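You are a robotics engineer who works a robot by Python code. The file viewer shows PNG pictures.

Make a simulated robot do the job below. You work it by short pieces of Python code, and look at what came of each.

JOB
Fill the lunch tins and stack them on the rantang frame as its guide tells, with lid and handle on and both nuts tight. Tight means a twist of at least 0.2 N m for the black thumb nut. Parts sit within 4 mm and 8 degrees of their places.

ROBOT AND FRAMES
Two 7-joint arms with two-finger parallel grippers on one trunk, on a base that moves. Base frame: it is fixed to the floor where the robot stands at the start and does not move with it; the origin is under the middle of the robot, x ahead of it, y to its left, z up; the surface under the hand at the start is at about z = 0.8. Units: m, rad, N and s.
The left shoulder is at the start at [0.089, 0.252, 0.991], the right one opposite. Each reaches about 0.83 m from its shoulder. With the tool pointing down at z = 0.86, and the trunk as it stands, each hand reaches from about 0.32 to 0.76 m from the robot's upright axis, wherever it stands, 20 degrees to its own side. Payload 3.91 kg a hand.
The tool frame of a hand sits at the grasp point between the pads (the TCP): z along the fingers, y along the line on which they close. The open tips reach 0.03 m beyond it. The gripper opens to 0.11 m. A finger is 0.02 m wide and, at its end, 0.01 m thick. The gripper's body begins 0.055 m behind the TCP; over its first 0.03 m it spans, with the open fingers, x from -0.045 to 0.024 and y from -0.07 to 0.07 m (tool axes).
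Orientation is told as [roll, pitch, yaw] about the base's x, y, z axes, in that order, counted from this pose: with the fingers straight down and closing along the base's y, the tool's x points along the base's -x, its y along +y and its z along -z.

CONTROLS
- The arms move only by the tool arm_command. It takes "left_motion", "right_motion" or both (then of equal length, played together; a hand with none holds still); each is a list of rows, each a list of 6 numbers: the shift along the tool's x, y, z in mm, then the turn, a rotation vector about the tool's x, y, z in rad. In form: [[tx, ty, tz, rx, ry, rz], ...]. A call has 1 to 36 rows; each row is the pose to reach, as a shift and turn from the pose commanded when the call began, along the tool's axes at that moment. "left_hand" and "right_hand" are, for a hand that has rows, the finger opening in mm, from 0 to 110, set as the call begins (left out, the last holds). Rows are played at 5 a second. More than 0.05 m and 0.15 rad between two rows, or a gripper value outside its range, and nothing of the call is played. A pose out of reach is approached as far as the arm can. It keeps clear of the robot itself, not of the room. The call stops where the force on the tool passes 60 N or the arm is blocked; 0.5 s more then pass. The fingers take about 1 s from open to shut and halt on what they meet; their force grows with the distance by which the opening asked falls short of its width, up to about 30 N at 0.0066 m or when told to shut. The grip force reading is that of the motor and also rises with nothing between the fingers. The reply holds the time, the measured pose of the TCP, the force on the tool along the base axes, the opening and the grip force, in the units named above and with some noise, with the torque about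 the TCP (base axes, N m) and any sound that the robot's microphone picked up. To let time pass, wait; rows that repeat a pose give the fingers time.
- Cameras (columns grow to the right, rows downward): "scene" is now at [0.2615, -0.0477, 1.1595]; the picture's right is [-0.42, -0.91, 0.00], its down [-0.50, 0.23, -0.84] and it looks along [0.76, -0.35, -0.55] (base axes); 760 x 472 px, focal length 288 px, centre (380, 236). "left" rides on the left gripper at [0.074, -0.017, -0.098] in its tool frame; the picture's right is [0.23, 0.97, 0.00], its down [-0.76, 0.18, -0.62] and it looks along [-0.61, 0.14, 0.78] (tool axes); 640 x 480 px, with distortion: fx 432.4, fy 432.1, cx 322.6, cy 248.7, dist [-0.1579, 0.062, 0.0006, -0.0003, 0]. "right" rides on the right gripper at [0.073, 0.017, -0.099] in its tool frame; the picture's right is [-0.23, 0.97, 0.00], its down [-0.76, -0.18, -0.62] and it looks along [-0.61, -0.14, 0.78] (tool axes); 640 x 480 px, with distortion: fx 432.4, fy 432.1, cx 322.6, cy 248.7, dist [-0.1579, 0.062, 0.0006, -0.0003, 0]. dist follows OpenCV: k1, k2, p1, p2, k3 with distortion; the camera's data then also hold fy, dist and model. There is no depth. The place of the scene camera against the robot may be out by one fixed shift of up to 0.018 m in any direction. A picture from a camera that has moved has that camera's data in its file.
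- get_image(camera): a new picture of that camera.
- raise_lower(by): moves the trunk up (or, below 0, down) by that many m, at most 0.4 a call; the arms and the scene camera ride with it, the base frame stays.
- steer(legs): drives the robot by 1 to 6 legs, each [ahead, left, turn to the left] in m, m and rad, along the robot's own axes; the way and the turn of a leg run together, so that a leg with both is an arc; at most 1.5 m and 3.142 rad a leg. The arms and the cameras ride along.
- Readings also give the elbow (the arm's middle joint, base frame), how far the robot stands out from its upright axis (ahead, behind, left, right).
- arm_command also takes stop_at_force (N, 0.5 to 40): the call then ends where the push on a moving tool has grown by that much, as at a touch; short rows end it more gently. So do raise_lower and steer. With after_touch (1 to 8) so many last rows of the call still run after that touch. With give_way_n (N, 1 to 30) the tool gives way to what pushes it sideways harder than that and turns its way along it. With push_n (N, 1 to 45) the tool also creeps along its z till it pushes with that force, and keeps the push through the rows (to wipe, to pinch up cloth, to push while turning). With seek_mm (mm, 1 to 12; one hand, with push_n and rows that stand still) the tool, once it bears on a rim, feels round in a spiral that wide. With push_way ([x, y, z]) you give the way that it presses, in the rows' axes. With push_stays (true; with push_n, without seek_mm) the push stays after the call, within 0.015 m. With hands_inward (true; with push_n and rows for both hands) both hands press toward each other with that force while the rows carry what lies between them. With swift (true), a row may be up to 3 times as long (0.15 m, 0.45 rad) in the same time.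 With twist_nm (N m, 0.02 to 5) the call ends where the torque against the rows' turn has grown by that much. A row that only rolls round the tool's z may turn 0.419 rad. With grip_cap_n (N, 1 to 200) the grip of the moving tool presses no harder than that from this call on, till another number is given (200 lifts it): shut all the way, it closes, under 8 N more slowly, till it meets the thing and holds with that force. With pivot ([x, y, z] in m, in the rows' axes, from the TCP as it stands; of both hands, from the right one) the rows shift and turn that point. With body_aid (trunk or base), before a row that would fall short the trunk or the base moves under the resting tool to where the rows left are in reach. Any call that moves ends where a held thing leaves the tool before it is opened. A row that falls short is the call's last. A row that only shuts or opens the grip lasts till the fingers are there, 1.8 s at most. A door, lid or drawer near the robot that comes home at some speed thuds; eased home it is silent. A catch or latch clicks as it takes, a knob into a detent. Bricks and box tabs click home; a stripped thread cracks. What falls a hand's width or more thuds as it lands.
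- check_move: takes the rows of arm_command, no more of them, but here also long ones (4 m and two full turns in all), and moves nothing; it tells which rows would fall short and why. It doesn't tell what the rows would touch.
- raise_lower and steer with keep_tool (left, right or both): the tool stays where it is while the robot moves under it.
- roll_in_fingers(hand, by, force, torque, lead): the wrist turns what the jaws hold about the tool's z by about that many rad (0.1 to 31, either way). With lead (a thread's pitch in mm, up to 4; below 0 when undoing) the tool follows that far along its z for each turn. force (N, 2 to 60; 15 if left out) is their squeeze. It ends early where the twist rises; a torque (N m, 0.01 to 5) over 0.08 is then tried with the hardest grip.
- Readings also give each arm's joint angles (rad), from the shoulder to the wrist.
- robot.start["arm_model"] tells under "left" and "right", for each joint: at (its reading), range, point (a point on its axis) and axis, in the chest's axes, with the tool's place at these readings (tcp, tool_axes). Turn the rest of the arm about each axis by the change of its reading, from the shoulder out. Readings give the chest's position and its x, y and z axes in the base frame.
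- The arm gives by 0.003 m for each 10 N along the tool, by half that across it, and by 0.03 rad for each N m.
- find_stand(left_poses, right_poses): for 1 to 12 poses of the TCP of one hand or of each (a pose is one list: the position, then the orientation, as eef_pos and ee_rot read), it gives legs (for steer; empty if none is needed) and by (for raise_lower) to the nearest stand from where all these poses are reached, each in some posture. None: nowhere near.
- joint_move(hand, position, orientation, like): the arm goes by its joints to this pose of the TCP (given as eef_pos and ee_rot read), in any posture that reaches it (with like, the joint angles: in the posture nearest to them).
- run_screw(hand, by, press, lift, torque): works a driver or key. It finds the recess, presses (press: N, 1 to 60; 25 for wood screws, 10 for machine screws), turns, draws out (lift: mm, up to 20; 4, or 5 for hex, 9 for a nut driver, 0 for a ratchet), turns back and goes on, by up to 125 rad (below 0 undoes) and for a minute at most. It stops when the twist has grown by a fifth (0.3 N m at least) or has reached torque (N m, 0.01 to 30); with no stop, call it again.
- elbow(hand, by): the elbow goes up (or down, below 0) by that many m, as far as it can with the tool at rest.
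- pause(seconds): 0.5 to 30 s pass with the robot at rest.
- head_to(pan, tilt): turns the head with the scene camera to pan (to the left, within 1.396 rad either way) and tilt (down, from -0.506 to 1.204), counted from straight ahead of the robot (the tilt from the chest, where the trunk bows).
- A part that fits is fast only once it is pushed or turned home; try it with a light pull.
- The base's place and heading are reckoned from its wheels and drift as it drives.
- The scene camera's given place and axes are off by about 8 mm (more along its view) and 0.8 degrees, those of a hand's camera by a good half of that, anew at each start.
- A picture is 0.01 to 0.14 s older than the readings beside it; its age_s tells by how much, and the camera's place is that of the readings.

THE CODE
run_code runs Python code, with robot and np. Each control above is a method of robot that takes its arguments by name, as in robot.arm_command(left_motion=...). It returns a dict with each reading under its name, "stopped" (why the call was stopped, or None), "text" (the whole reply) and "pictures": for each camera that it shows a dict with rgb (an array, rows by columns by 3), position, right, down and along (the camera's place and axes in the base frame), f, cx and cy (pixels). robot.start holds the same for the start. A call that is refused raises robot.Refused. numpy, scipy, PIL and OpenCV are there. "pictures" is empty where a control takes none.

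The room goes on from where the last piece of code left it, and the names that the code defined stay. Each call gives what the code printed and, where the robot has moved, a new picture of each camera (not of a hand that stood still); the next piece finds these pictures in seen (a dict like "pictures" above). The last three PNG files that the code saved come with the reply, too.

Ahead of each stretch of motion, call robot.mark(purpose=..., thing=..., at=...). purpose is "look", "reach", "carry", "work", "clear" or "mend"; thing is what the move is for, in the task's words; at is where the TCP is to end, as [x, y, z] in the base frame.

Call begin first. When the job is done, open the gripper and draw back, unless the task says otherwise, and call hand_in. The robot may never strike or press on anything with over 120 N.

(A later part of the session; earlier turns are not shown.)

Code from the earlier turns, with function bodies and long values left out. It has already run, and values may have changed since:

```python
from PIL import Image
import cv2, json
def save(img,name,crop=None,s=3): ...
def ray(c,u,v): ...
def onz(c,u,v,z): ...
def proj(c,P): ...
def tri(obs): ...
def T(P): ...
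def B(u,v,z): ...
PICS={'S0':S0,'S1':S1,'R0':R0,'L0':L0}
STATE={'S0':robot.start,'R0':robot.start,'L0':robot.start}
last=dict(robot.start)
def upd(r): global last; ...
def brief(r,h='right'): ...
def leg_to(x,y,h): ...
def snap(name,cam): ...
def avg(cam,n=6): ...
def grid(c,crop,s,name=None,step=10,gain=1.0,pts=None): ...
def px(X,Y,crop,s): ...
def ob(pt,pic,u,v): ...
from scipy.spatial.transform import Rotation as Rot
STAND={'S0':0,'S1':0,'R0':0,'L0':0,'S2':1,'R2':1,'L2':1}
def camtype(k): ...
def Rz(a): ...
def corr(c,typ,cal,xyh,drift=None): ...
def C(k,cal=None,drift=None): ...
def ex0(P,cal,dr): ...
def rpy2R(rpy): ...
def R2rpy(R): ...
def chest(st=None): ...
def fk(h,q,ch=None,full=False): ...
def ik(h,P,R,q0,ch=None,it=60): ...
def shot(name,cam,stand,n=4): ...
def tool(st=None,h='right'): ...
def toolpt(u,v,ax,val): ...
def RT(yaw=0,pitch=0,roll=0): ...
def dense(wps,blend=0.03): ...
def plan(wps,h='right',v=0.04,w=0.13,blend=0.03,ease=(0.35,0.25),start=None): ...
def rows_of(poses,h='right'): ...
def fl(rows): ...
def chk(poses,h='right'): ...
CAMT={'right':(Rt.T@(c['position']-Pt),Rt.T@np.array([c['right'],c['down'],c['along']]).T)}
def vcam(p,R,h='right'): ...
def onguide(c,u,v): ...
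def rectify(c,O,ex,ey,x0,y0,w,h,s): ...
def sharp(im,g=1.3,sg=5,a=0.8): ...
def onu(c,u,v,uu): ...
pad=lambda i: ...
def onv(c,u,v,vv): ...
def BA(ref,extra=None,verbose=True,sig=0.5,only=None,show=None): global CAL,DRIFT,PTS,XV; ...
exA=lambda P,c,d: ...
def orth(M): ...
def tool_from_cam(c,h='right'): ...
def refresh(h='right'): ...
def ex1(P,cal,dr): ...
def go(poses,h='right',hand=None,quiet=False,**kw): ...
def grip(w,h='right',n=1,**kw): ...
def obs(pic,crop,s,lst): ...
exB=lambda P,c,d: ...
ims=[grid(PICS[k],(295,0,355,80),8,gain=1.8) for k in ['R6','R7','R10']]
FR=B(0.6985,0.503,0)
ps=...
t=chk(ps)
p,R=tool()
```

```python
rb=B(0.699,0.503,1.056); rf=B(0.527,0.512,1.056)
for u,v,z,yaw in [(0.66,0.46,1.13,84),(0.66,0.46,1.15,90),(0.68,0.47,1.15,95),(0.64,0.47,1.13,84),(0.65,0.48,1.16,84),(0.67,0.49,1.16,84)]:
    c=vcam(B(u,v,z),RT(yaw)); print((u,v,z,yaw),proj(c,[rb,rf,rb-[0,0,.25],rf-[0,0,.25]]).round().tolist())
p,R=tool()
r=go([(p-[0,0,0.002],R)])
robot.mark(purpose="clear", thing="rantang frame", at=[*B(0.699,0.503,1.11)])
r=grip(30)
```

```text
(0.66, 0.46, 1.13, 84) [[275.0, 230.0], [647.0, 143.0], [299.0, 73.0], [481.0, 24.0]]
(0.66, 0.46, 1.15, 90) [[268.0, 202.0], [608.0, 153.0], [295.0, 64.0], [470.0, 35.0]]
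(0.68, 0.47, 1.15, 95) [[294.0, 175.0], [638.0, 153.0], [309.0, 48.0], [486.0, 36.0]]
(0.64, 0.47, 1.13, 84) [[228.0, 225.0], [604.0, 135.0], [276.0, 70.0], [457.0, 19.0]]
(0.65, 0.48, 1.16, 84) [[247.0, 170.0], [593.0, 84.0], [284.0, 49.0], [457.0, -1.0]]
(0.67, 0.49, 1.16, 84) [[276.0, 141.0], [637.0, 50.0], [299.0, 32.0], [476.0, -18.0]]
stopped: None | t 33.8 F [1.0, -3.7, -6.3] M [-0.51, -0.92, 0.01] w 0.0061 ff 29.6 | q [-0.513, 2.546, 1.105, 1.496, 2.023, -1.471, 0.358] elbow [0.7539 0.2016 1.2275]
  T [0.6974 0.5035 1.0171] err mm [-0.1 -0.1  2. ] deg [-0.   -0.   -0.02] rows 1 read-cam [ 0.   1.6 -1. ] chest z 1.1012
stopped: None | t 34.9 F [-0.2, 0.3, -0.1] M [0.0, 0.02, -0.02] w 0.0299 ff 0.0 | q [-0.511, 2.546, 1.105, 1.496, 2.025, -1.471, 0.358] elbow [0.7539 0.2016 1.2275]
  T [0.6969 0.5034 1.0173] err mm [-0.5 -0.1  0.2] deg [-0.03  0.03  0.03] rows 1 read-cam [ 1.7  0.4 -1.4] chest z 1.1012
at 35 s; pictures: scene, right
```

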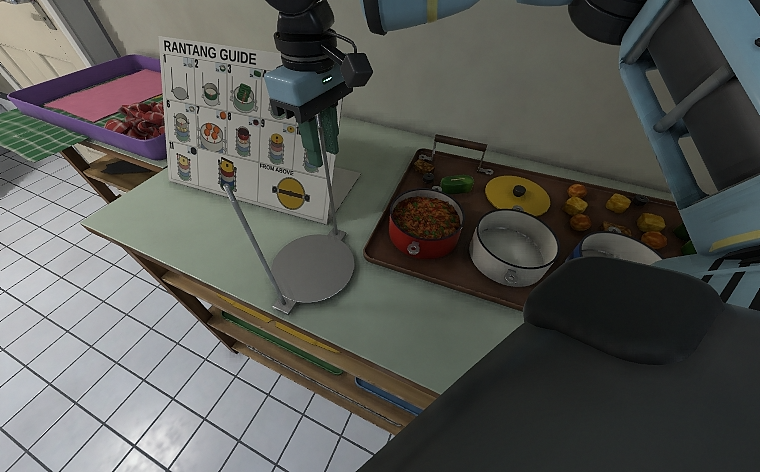

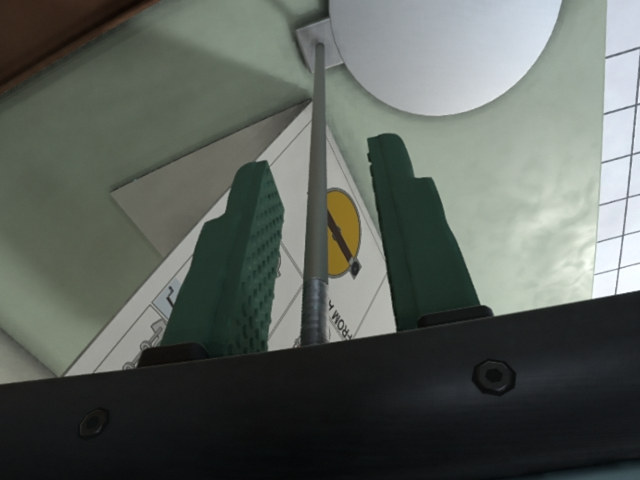

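```python
shot('R13','right',3,2); shot('S13','scene',3,2)
CMD={'right':tool(None,'right'),'left':refresh('left')}
LOG=[]
def rows_of(poses,h='right'):
    p0,r0=CMD[h]
    return [[*(1000*r0.T@(p-p0)),*Rot.from_matrix(r0.T@r).as_rotvec()] for p,r in poses]
_plan=plan
def plan(wps,h='right',**kw):
    kw.setdefault('start',CMD[h]); return _plan(wps,h,**kw)
def report(r,h,tgt,n):
    p,R=tool(None,h)
    print('stopped:',r['stopped'],'| t',r['time'],'F',T(np.array(r[h+'_force'])).round(1),'M',T(np.array(r[h+'_ft_torque'])).round(2),'w',r[h+'_grip_width'],'ff',r[h+'_finger_force'],'| q',r[h+'_joint angles'],'elbow',T(np.array(r[h+'_elbow'])).round(3))
    print('  T',T(p),'err mm',(1000*T(p-tgt[0])).round(1),'deg',T(np.degrees(Rot.from_matrix(R@tgt[1].T).as_rotvec())).round(2),'rows',n,'read-cam',(1000*T(np.array(r[h+'_eef_pos'])-p)).round(1),'chest z',r['chest position'][2])
    extra=[l for l in r['text'].split('\n') if not any(l.startswith(k) for k in ['stopped','time','left_','right_','trunk','robot x','stands','chest','head','right joints allow','left joints allow'])]
    if extra: print('  ',extra)
def go(poses,h='right',hand=None,quiet=False,gain=None,**kw):
    assert len(poses)<=36,len(poses)
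    a={h+'_motion':fl(rows_of(poses,h))}
    if hand is not None: a[h+'_hand']=hand
    p0,r0=CMD[h]; a0=tool(None,h)
    r=upd(robot.arm_command(**a,**kw))
    p,R=refresh(h); tp,tR=poses[-1]
    if not quiet: report(r,h,poses[-1],len(poses))
    LOG.append(dict(h=h,tgt=poses[-1],act=(p,R),r={k:v for k,v in r.items() if k!='pictures'}))
    if r['stopped'] or any(k in kw for k in ['push_n','give_way_n','body_aid']):
        # the commanded pose lies on the path, as far along as the tool got
        Ps,Rs=dense([(p0,r0)]+list(poses),0)
        i=np.argmin(np.linalg.norm(Ps-p,axis=1)+0.1*(Rs*Rot.from_matrix(R).inv()).magnitude())
        CMD[h]=(Ps[i],Rs[i].as_matrix()) if np.linalg.norm(Ps[i]-p)<0.003 and 'push_n' not in kw and 'give_way_n' not in kw else (p,R)
    else:
        g=gain if gain is not None else (0.35 if np.linalg.norm(tp-p0)>0.03 else 0.0)
        CMD[h]=(tp+g*(p-tp),Rot.from_rotvec(g*Rot.from_matrix(R@tR.T).as_rotvec()).as_matrix()@tR)
    return r
def grip(w,h='right',n=1,**kw): return go([CMD[h]]*n,h,hand=w,**kw)
ps=plan([(B(0.697,0.503,1.115),RT(84)),(B(0.66,0.462,1.15),RT(89))],blend=0.02)
r=go(ps,hand=62)
shot('R14','right',3,4); shot('S14','scene',3,4);
```

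```text
stopped: None | t 36.8 F [ 0.1  0.4 -0.1] M [ 0.06  0.05 -0.02] w 0.0616 ff 0.1 | q [-0.375, 2.515, 1.347, 1.525, 2.096, -1.766, 0.4] elbow [0.746 0.172 1.261]
  T [0.6595 0.4608 1.1484] err mm [-0.5 -1.2 -1.6] deg [ 0.18  0.08 -0.41] rows 7 read-cam [-0.4  0.1 -1.5] chest z 1.1003
at 37 s; pictures: scene, right
```

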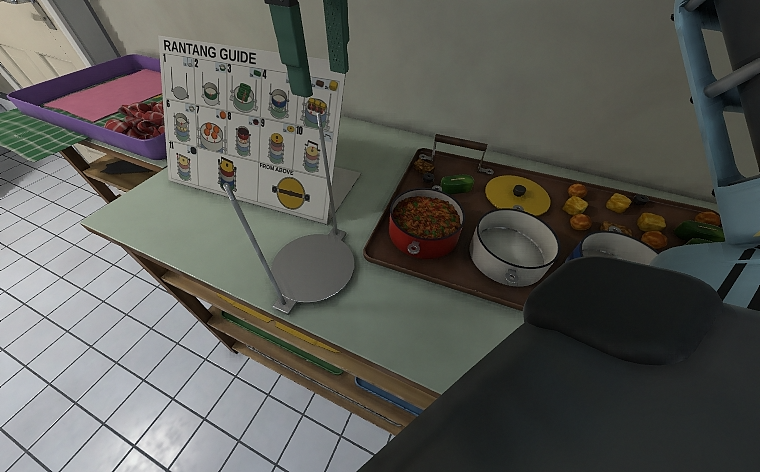

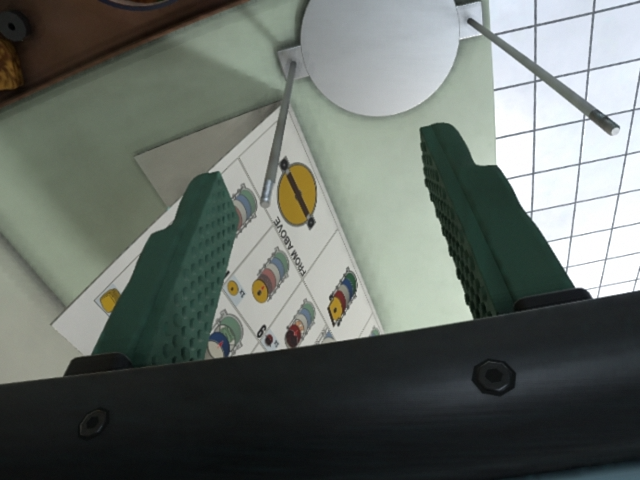

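```python
def tiles(lst,name,half=16,s=12,gain=1.3,ncol=4,pts=None):
    ims=[]
    for i,(k,u,v) in enumerate(lst):
        c=PICS[k]; H,W=c['rgb'].shape[:2]
        x0=int(np.clip(round(u)-half,0,W-2*half)); y0=int(np.clip(round(v)-half,0,H-2*half))
        im=grid(c,(x0,y0,x0+2*half,y0+2*half),s,step=5,gain=gain,pts=[(u,v)] if pts else None)
        cv2.putText(im,f'{i}:{k}',(im.shape[1]-80,im.shape[0]-8),0,0.5,(0,255,255),1)
        ims.append(np.pad(im,((0,4),(0,4),(0,0)))); print(i,k,'origin',x0,y0)
    while len(ims)%ncol and len(ims)>ncol: ims.append(np.zeros_like(ims[0]))
    Image.fromarray(np.vstack([np.hstack(ims[i:i+ncol]) for i in range(0,len(ims),ncol)])).save(name)
tiles([('R14',265,203),('R14',614,131),('R14',293,64),('R14',470,21),('S14',320,115),('S14',226,186),('S14',336,234),('S14',282,303),('R14',12,26),('R14',136,157),('R14',281,102),('R14',51,323)],'a.png')
```

```text
0 R14 origin 249 187
1 R14 origin 598 115
2 R14 origin 277 48
3 R14 origin 454 5
4 S14 origin 304 99
5 S14 origin 210 170
6 S14 origin 320 218
7 S14 origin 266 287
8 R14 origin 0 10
9 R14 origin 120 141
10 R14 origin 265 86
11 R14 origin 35 307
at 37 s; pictures: a.png
```

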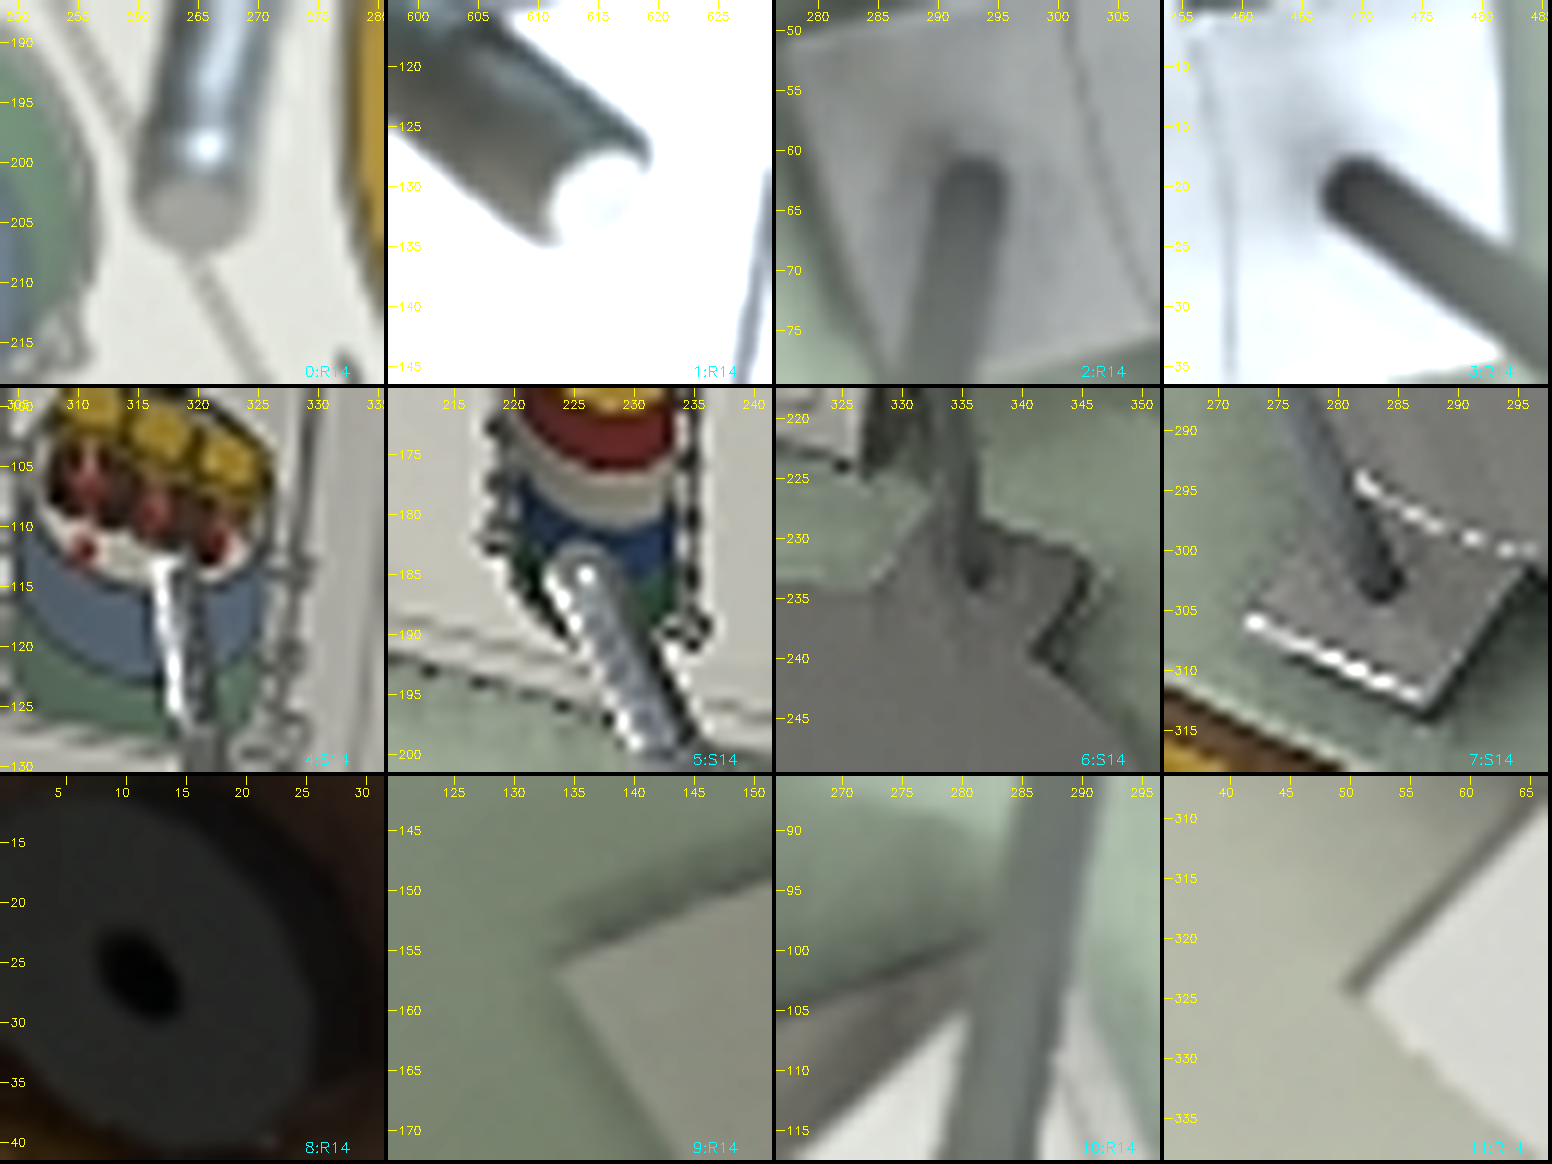

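```python
for n,uv in [('Rb_top',(264.5,204.5)),('Rf_top',(615.0,131.2)),('Rb_foot',(292.6,63.3)),('Rf_foot',(469.5,20.5)),('nut1',(11.2,26.3)),('g_foot',(133.3,156.0)),('g_tr',(50.8,324.8))]: ob(n,'R14',*uv)
for n,uv in [('Rb_top',(318.2,113.0)),('Rf_top',(225.2,184.0)),('Rb_foot',(336.1,233.3)),('Rf_foot',(283.7,302.7))]: ob(n,'S14',*uv)
def exF(P,c,d):
    e=list((P['Rb_top'][:2]-P['Rb_foot'][:2])/0.0005)+list((P['Rf_top'][:2]-P['Rf_foot'][:2])/0.0005)
    e+=[(P['Rb_top'][2]-P['Rf_top'][2])/0.0003,(P['Rb_foot'][2]-P['Rf_foot'][2])/0.0003,(P['Rb_top'][2]-P['rod_r_top'][2])/0.0005,(P['Rb_foot'][2]-P['rod_r_base'][2])/0.0005]
    D=np.linalg.norm(P['Rb_top']-P['Rf_top'])
    for a,b in [('red_ear','red_ear2'),('white_ear','white_ear2'),('blue_ear','blue_ear2'),('hhole_l','hhole_r')]: e.append((np.linalg.norm(P[a]-P[b])-D)/0.0003)
    return e
exC=lambda P,c,d:exB(P,c,d)+exF(P,c,d)
import time; t0=time.time()
BA(3,exC,show=['R','nut','g_foot','g_tr','rod_r','red','white','blue','green','hh'])
print(time.time()-t0,np.linalg.norm(PTS['Rb_top']-PTS['Rf_top']))
tiles([('R13',*proj(C('R13'),PTS['Rb_foot'])[0]),('R13',*proj(C('R13'),PTS['Rb_top']-[0,0,0.02])[0]),('R13',*proj(C('R13'),PTS['Rb_top']-[0,0,0.07])[0]),('R13',*proj(C('R13'),PTS['g_foot'])[0])],'a.png',pts=True,half=20,s=9)
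```

```text
cal {'scene': array([ 0.007 ,  0.002 , -0.0122, -0.0023,  0.0178,  0.0003,  0.008 , -0.0035, -0.002 ]), 'right': array([ 0.0012, -0.001 ,  0.0111, -0.0136, -0.008 ,  0.0037]), 'left': array([-0.0039,  0.0023, -0.0032, -0.0027, -0.0049, -0.0007])} 
sd [0.0009 0.0015 0.0009 0.0009 0.0011 0.0007 0.0008 0.0009 0.0022 0.0002 0.0009 0.0012 0.0012 0.0014 0.001  0.0026 0.0022 0.0051 0.0045 0.005  0.005 ] 
drift {0: array([0.0019, 0.0048, 0.0065]), 1: array([-0.0018, -0.0033,  0.0048]), 2: array([-0.0047, -0.0016,  0.0009])} {'hx': 0.0096, 'yo': 0.0009, 'zt': 0.0313}
red_ear [0.6913 0.3411 0.8559] [0.0009 0.0005 0.0017] {'S0': (-0.1, -0.3), 'S1': (-0.1, -0.1), 'S2': (0.3, 0.1), 'L0': (-0.1, 0.1), 'S10': (-0.1, -0.0), 'S11': (-0.1, 0.3)}
white_ear [0.7001 0.1787 0.856 ] [0.0008 0.0007 0.0016] {'S0': (0.1, 0.0), 'S1': (-0.6, -0.1), 'S2': (0.5, 0.5), 'R0': (0.1, 0.6), 'S10': (-0.3, 0.4), 'S11': (0.6, -0.1)}
blue_ear [0.715  0.0094 0.8565] [0.001  0.0011 0.0017] {'S0': (-0.1, 0.1), 'S1': (-0.5, -0.6), 'R0': (-1.0, -0.5)}
green_ear [ 0.7178 -0.1444  0.8562] [0.0013 0.0014 0.0017] {'S0': (-0.5, 0.2), 'R0': (-0.2, -0.1)}
hhole_r [1.0396 0.2609 0.8121] [0.0012 0.0009 0.0016] {'S0': (1.3, 0.2), 'S1': (0.1, -0.1), 'S2': (-0.1, 0.1), 'R4': (-0.1, 0.1), 'S10': (0.1, -0.1), 'S11': (0.3, 0.3)}
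rod_r_top [1.0424 0.6735 1.0564] [0.0007 0.0007 0.0015] {'S0': (-0.1, 0.3), 'S1': (0.3, 0.5), 'S3': (0.2, -0.0), 'R6': (0.1, 0.2)}
g_tr [0.8663 0.5487 1.0647] [0.0009 0.0004 0.0015] {'S0': (-0.3, -0.1), 'S1': (1.0, 0.1), 'S2': (0.2, 0.7), 'S3': (0.0, -0.1), 'S10': (0.3, 0.2), 'S11': (0.6, -0.0), 'R14': (0.3, 0.4)}
g_foot [0.9056 0.5513 0.8046] [0.0014 0.0007 0.0019] {'S0': (0.3, -1.1), 'S1': (0.1, 0.3), 'S10': (0.2, -0.3), 'S11': (0.4, -0.7), 'R14': (0.8, 0.0)}
rod_r_base [1.045  0.6742 0.8072] [0.0008 0.0008 0.0018] {'S0': (-0.1, -0.0), 'S1': (0.2, -0.7), 'R6': (0.9, 0.7), 'R7': (-0.8, -1.1)}
hhole_l [1.0303 0.4327 0.8121] [0.0008 0.0007 0.0016] {'R6': (0.4, 0.4), 'S2': (-0.3, -0.1), 'S0': (-1.2, 0.2), 'S10': (0.0, -0.3), 'S11': (-0.2, -0.1), 'R9': (-0.4, -0.5)}
nut1 [0.9439 0.3888 0.82  ] [0.0007 0.0006 0.0015] {'R4': (0.8, -0.5), 'S2': (0.3, 0.8), 'S10': (0.6, -0.3), 'S11': (0.5, 0.1), 'R9': (-0.3, -0.1), 'R14': (-0.1, 0.3)}
red_ear2 [0.8632 0.3506 0.856 ] [0.001  0.0008 0.0017] {'S10': (0.1, -0.1), 'S11': (-0.1, -0.1)}
white_ear2 [0.872  0.188  0.8559] [0.0009 0.0009 0.0017] {'S10': (0.1, -0.6), 'S11': (-0.1, -0.0)}
blue_ear2 [0.887  0.0179 0.8561] [0.001  0.0012 0.0017] {'S10': (0.2, -0.3), 'S11': (-0.3, 0.4)}
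nut2 [ 1.0723 -0.0687  0.8197] [0.0007 0.001  0.0015] {'S10': (-0.2, -0.8), 'S11': (0.3, -0.4), 'R10': (-0.0, -0.3)}
Rb_top [0.7008 0.503  1.0564] [0.0004 0.0004 0.0015] {'R14': (0.5, -0.1), 'S14': (0.3, -0.9)}
Rf_top [0.5285 0.5042 1.0565] [0.0004 0.0005 0.0015] {'R14': (-0.3, -0.0), 'S14': (0.2, -0.2)}
Rb_foot [0.7009 0.503  0.8073] [0.0005 0.0005 0.0018] {'R14': (0.3, 0.2), 'S14': (0.6, 0.0)}
Rf_foot [0.5288 0.5042 0.8073] [0.0005 0.0006 0.0018] {'R14': (0.1, 0.2), 'S14': (0.3, 0.5)}
17.616721868515015 0.17220975768818536
0 R13 origin 296 26
1 R13 origin 286 269
2 R13 origin 290 159
3 R13 origin 87 173
at 37 s; pictures: a.png
```

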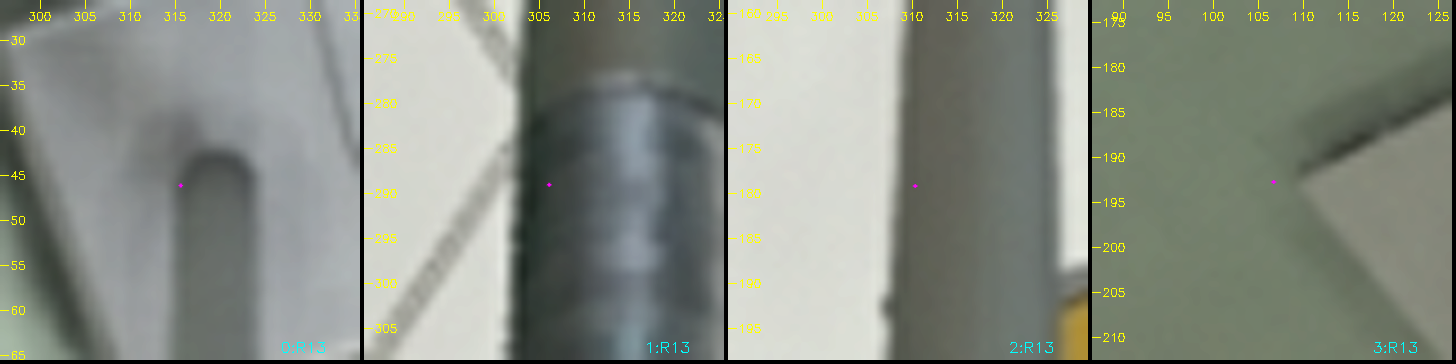

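```python
def Mof(c): return orth(np.array([c['right'],c['down'],c['along']]).T)
for a,b in [('S2','R2'),('S3','R3')]:
    print(Mof(PICS[a]).T@(PICS[b]['position']-PICS[a]['position']),Rot.from_matrix(Mof(PICS[a]).T@Mof(PICS[b])).as_rotvec())
for a,b in [('L0','R0'),('L2','R2')]:
    print(Mof(PICS[a]).T@(PICS[b]['position']-PICS[a]['position']),Rot.from_matrix(Mof(PICS[a]).T@Mof(PICS[b])).as_rotvec())
for k in ['S10','S11','S12','S13','S14']: print(k,PICS[k]['position'],PICS[k]['along'],STATE[k]['chest position'],STATE[k]['robot x, y, heading'])
for k in ['R3','R4','R6','R7','R8','R9','R10','R12','R13','R14']:
    st=STATE[k]; p,R=fk('right',st['right_joint angles'],chest(st)); pc,Rc=tool_from_cam(PICS[k])
    print(k,'cam-fk',(1000*T(pc-p)).round(1),T(np.degrees(Rot.from_matrix(Rc@R.T).as_rotvec())).round(2))
```

```text
[ 0.0226 -0.1183  0.1732] [-0.7235  0.4423  2.5339]
[ 0.0224 -0.12    0.1734] [-0.7255  0.4448  2.5319]
[-0.3233 -0.1746 -0.1253] [-0.0014 -0.2871  0.3583]
[-0.321  -0.1761 -0.126 ] [-0.0024 -0.2875  0.3597]
S10 [0.471  0.0545 1.2703] [ 0.8076 -0.2701 -0.5242] [0.3023, 0.0463, 1.1029] [0.258, 0.0152, 0.627]
S11 [0.4598 0.0909 1.2387] [ 0.6605  0.0038 -0.7508] [0.3022, 0.046, 1.1029] [0.2579, 0.0151, 0.627]
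S12 [0.4598 0.0916 1.2373] [ 0.6607  0.0036 -0.7506] [0.3003, 0.0473, 1.1012] [0.2579, 0.0151, 0.627]
S13 [0.4593 0.0913 1.2374] [ 0.661   0.0038 -0.7504] [0.2999, 0.047, 1.1012] [0.258, 0.0151, 0.627]
S14 [0.4592 0.0916 1.2363] [ 0.6612  0.0037 -0.7502] [0.3011, 0.0472, 1.1003] [0.2579, 0.0151, 0.627]
R3 cam-fk [-0.9  0.8  0.9] [ 0.03 -0.05  0.07]
R4 cam-fk [-0.3  0.7  0.4] [-0.13  0.08 -0.03]
R6 cam-fk [-2.2 -2.  -1.3] [-0.19 -0.01 -0.23]
R7 cam-fk [-0.1 -0.5  0.1] [-0.1   0.03 -0.04]
R8 cam-fk [-0.4  0.3  0.3] [-0.08 -0.   -0.16]
R9 cam-fk [ 0.4 -0.9 -1.1] [-0.06  0.04 -0.1 ]
R10 cam-fk [ 0.7  0.1 -0.2] [-0.12 -0.02 -0.07]
R12 cam-fk [0.7 0.8 0.4] [ 0.08 -0.1   0.09]
R13 cam-fk [-0.  -0.1  0. ] [-0.   -0.05 -0.08]
R14 cam-fk [ 0.8 -1.2  0.5] [-0.16 -0.09 -0.  ]
at 37 s; pictures: none, as the robot has not moved
```

```python
def meanpose(L,w=None):
    w=np.ones(len(L)) if w is None else np.array(w,float)
    return np.average([l[0] for l in L],0,w),Rot.from_matrix([l[1] for l in L]).mean(w).as_matrix()
# nominal camera mount from all pairs
L=[]
for k in ['R0','R2','R3','R4','R6','R7','R8','R9','R10','R12','R13','R14']:
    st=STATE[k]; cands=[fk('right',st['right_joint angles'],chest(st))]+([tool(st)] if k in['R0','R2','R3','R4','R6'] else [])
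    for p,R in cands: L.append((R.T@(PICS[k]['position']-p),R.T@Mof(PICS[k])))
print(CAMT['right'][0]); CAMT['right']=meanpose(L); print(CAMT['right'])
RAW={}
def upd(r):
    last.update({k:v for k,v in r.items() if k not in('pictures',)})
    for h in ['left','right']:
        if h+'_eef_pos' in r: last[h+'_raw']=(np.array(r[h+'_eef_pos']),rpy2R(r[h+'_ee_rot']))
    return r
def fused(st,c,h='right'):
    L=[tool_from_cam(c,h),fk(h,st[h+'_joint angles'],chest(st))]; w=[1,0.7]
    if h+'_raw' in st: L.append(st[h+'_raw']); w.append(1)
    return meanpose(L,w)
def refresh(h='right'):
    c=robot.get_image(camera=h)['pictures'][h]; p,R=fused(last,c,h)
    last[h+'_eef_pos']=list(p); last[h+'_ee_rot']=list(R2rpy(R)); return p,R
for k in ['R0','R2','R3','R4','R6']: STATE[k]=dict(STATE[k]); STATE[k]['right_raw']=tool(STATE[k])
TP={}
def fix_pic(k):
    c=PICS[k]; h=camtype(k)
    if h!='right' or k in TP: return
    p,R=fused(STATE[k],c,h); TP[k]=(p,R); M=R@CAMT[h][1]
    d=dict(c); d.update(position=p+R@CAMT[h][0],right=M[:,0],down=M[:,1],along=M[:,2]); PICS[k]=d
for k in list(PICS): fix_pic(k)
def shot(name,cam,stand=3,n=3):
    PICS[name]=avg(cam,n); STATE[name]=dict(last); STAND[name]=stand; TP.pop(name,None); fix_pic(name); return PICS[name]
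robot.mark(purpose="reach", thing="green tin", at=[*B(0.807,-0.208,0.85)])
ps=plan([(B(0.78,0.26,1.13),RT(60)),(B(0.80,0.02,1.06),RT(25)),(B(0.735,-0.145,0.997),RT(3))],blend=0.08)
t=chk(ps); print(len(ps),t)
if t.startswith('every'):
    r=go(ps,hand=75); shot('R15','right',3,4); shot('S15','scene',3,2)
```

```text
[ 0.0728  0.0165 -0.0986]
(array([ 0.073 ,  0.0166, -0.0987]), array([[-0.2269, -0.7619, -0.6067],
       [ 0.9739, -0.177 , -0.1418],
       [ 0.0007, -0.623 ,  0.7822]]))
20 right hand would fall short: row 18, 19, 20 (row 18: joint 2, 6 at its end (1 is at the shoulder); short by 0.021 m and 0.035 rad; another posture of the arm reaches the last pose; with body_aid the robot looks for a place from which the rows are in reach)
at 37 s; pictures: scene
```

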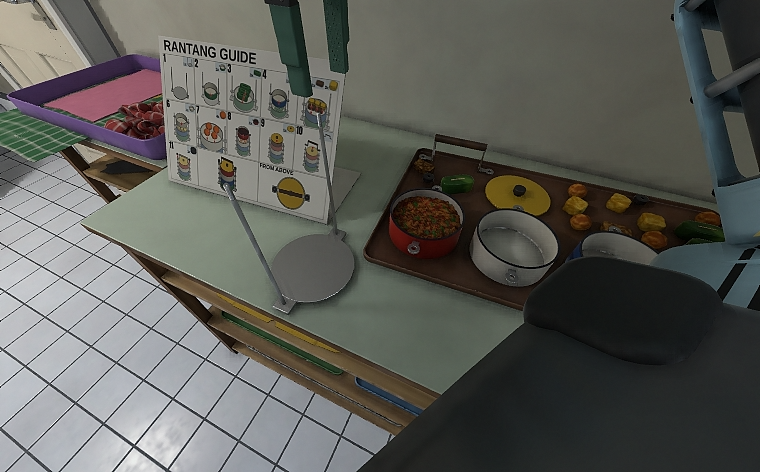

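```python
Gg=B(0.807,-0.208,0.85)
for via,tgt in [(B(0.80,0.02,1.06),(B(0.735,-0.145,0.997),RT(3))),(B(0.83,0.02,1.04),(B(0.76,-0.15,0.997),RT(3,-6))),(B(0.83,0.02,1.04),(B(0.745,-0.15,0.97),RT(3,0))),(B(0.85,0.02,1.04),(B(0.78,-0.16,1.0),RT(3,-12))),(B(0.85,0.02,1.04),(B(0.80,-0.16,1.0),RT(3,0))),(B(0.85,0.02,1.0),(Gg,RT(3,0))),(B(0.85,0.02,1.04),(B(0.75,-0.18,0.99),RT(3,0)))]:
    ps=plan([(B(0.80,0.26,1.13),RT(60)),(via,RT(25)),tgt],blend=0.08)
    c=vcam(*tgt)
    print(T(tgt[0]),len(ps),chk(ps)[:150],proj(c,[B(0.718,-0.144,0.856),B(0.89,-0.135,0.856)]).round().tolist())
    q=np.array(last['right_joint angles'])
    for p,R in ps: q,e=ik('right',p,R,q)
    print('   ',q.round(2),e, T(fk('right',q,None,True)[2][3]))
```

```text
[ 0.735 -0.145  0.997] 20 right hand would fall short: row 18, 19, 20 (row 18: joint 2, 6 at its end (1 is at the shoulder); short by 0.02 m and 0.035 rad; another posture of t [[320.0, 40.0], [376.0, 281.0]]
    [ 2.16  2.55 -1.24  2.14  1.75 -1.99  0.62] 0.042920079913348855 [ 0.5366 -0.2707  1.0859]
[ 0.76  -0.15   0.997] 20 right hand would fall short: row 19, 20 (row 19: joint 2, 6 at its end (1 is at the shoulder); short by 0.009 m and 0.017 rad; another posture of the  [[328.0, 16.0], [384.0, 283.0]]
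    [ 2.12  2.55 -1.26  2.04  1.77 -1.99  0.53] 0.017640038775719246 [ 0.5368 -0.2706  1.0948]
[ 0.745 -0.15   0.97 ] 20 right hand would fall short: row 18, 19, 20 (row 18: joint 2, 6 at its end (1 is at the shoulder); short by 0.018 m and 0.035 rad; another posture of  [[326.0, 29.0], [385.0, 297.0]]
    [ 2.23  2.55 -1.33  2.12  1.66 -1.99  0.58] 0.040192373726536 [ 0.538  -0.2696  1.0657]
[ 0.78 -0.16  1.  ] 20 every row is in reach [[347.0, 2.0], [400.0, 283.0]]
    [ 2.    2.55 -1.28  1.94  1.82 -1.95  0.45] 1.1240041963930417e-05 [ 0.5381 -0.2687  1.1244]
[ 0.8  -0.16  1.  ] 20 every row is in reach [[326.0, -116.0], [388.0, 203.0]]
    [ 2.21  2.55 -1.25  1.99  1.65 -1.96  0.45] 6.749266397854183e-06 [ 0.537  -0.2702  1.0722]
[ 0.807 -0.208  0.85 ] 23 every row is in reach [[922.0, -730.0], [557.0, 393.0]]
    [ 1.59  2.54 -1.81  1.89  1.86 -0.96  0.2 ] 0.00015819674222854427 [ 0.5522 -0.2449  1.2102]
[ 0.75 -0.18  0.99] 21 right hand would fall short: row 19, 20, 21 (row 19: joint 2, 6 at its end (1 is at the shoulder); short by 0.027 m and 0.035 rad; another posture of  [[387.0, -2.0], [424.0, 266.0]]
    [ 2.16  2.55 -1.28  1.99  1.68 -1.99  0.46] 0.046639862595348594 [ 0.537  -0.2706  1.0845]
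at 37 s; pictures: scene
```

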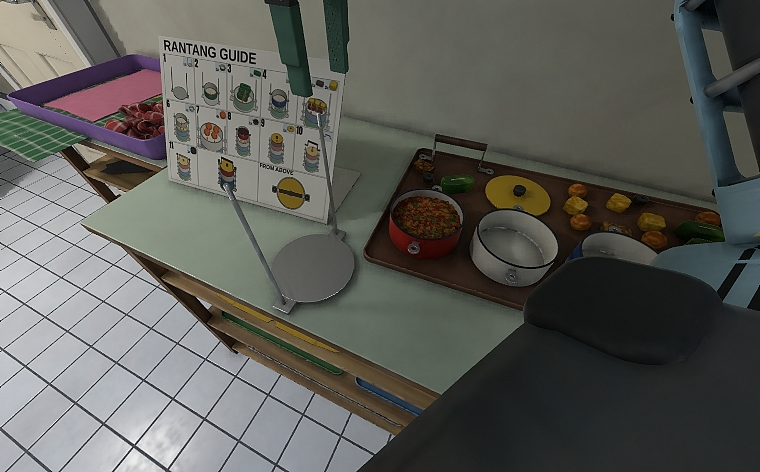

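```python
tgt=(B(0.785,-0.145,1.005),RT(3,-15.5))
ps=plan([(B(0.80,0.26,1.13),RT(60)),(B(0.85,0.02,1.05),RT(25,-6)),tgt],blend=0.08)
t=chk(ps); print(len(ps),t,proj(vcam(*tgt),[B(0.718,-0.144,0.856),B(0.89,-0.135,0.856)]))
if t.startswith('every'):
    r=go(ps,hand=75); shot('R15','right',3,4); shot('S15','scene',3,2)
```

```text
20 every row is in reach [[321.5747  15.9987]
 [379.6117 292.0375]]
stopped: None | t 42.0 F [ 0.4 -0.6 -0.5] M [ 0.    0.   -0.02] w 0.0751 ff 0.1 | q [1.679, 2.56, -1.311, 1.918, 2.014, -1.719, 0.391] elbow [ 0.549 -0.248  1.206]
  T [ 0.7841 -0.145   1.0017] err mm [-0.9  0.  -3.3] deg [ 0.3   0.07 -0.02] rows 20 read-cam [-0.6 -0.   1.4] chest z 1.1004
at 42 s; pictures: scene, right
```

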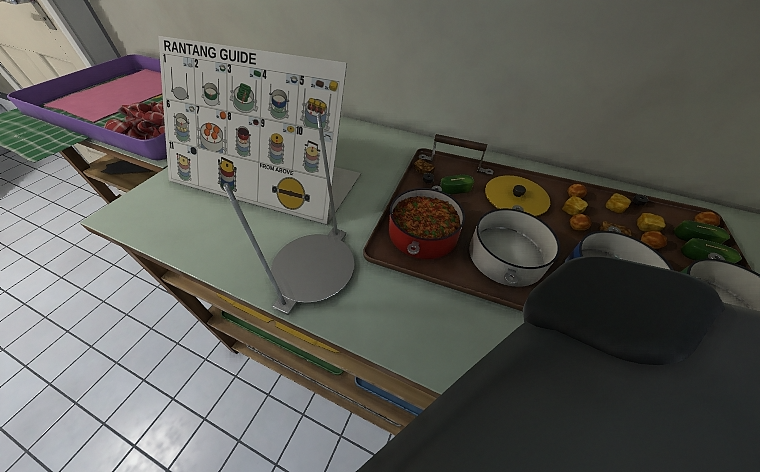

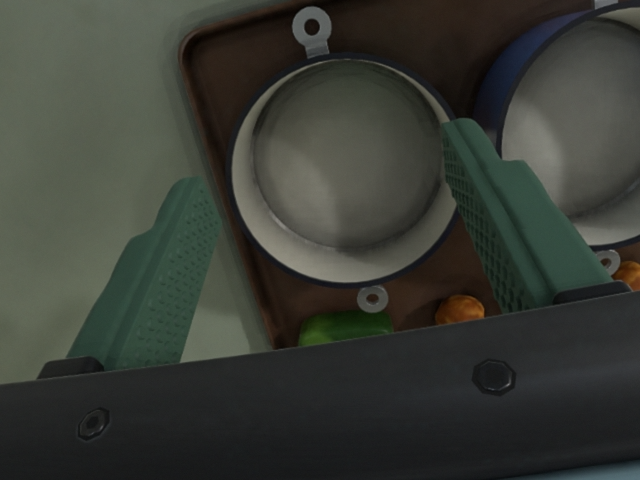

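```python
print(proj(C('R15'),[PTS['green_ear'],PTS['blue_ear2'],PTS['blue_ear']]))
tiles([('R15',312,26),('R15',372,298),('R15',607,263),('S15',700,258)],'a.png',half=24,s=8,gain=1.9)
grid(PICS['R15'],(170,0,640,350),3,'b.png',gain=1.8,step=20)
grid(PICS['S15'],(555,170,760,320),7,'c.png',gain=2.2);
```

```text
[[319.0734  17.4375]
 [608.4459 261.567 ]
 [614.5078 -36.8406]]
0 R15 origin 288 2
1 R15 origin 348 274
2 R15 origin 583 239
3 S15 origin 676 234
at 42 s; pictures: a.png, b.png, c.png
```

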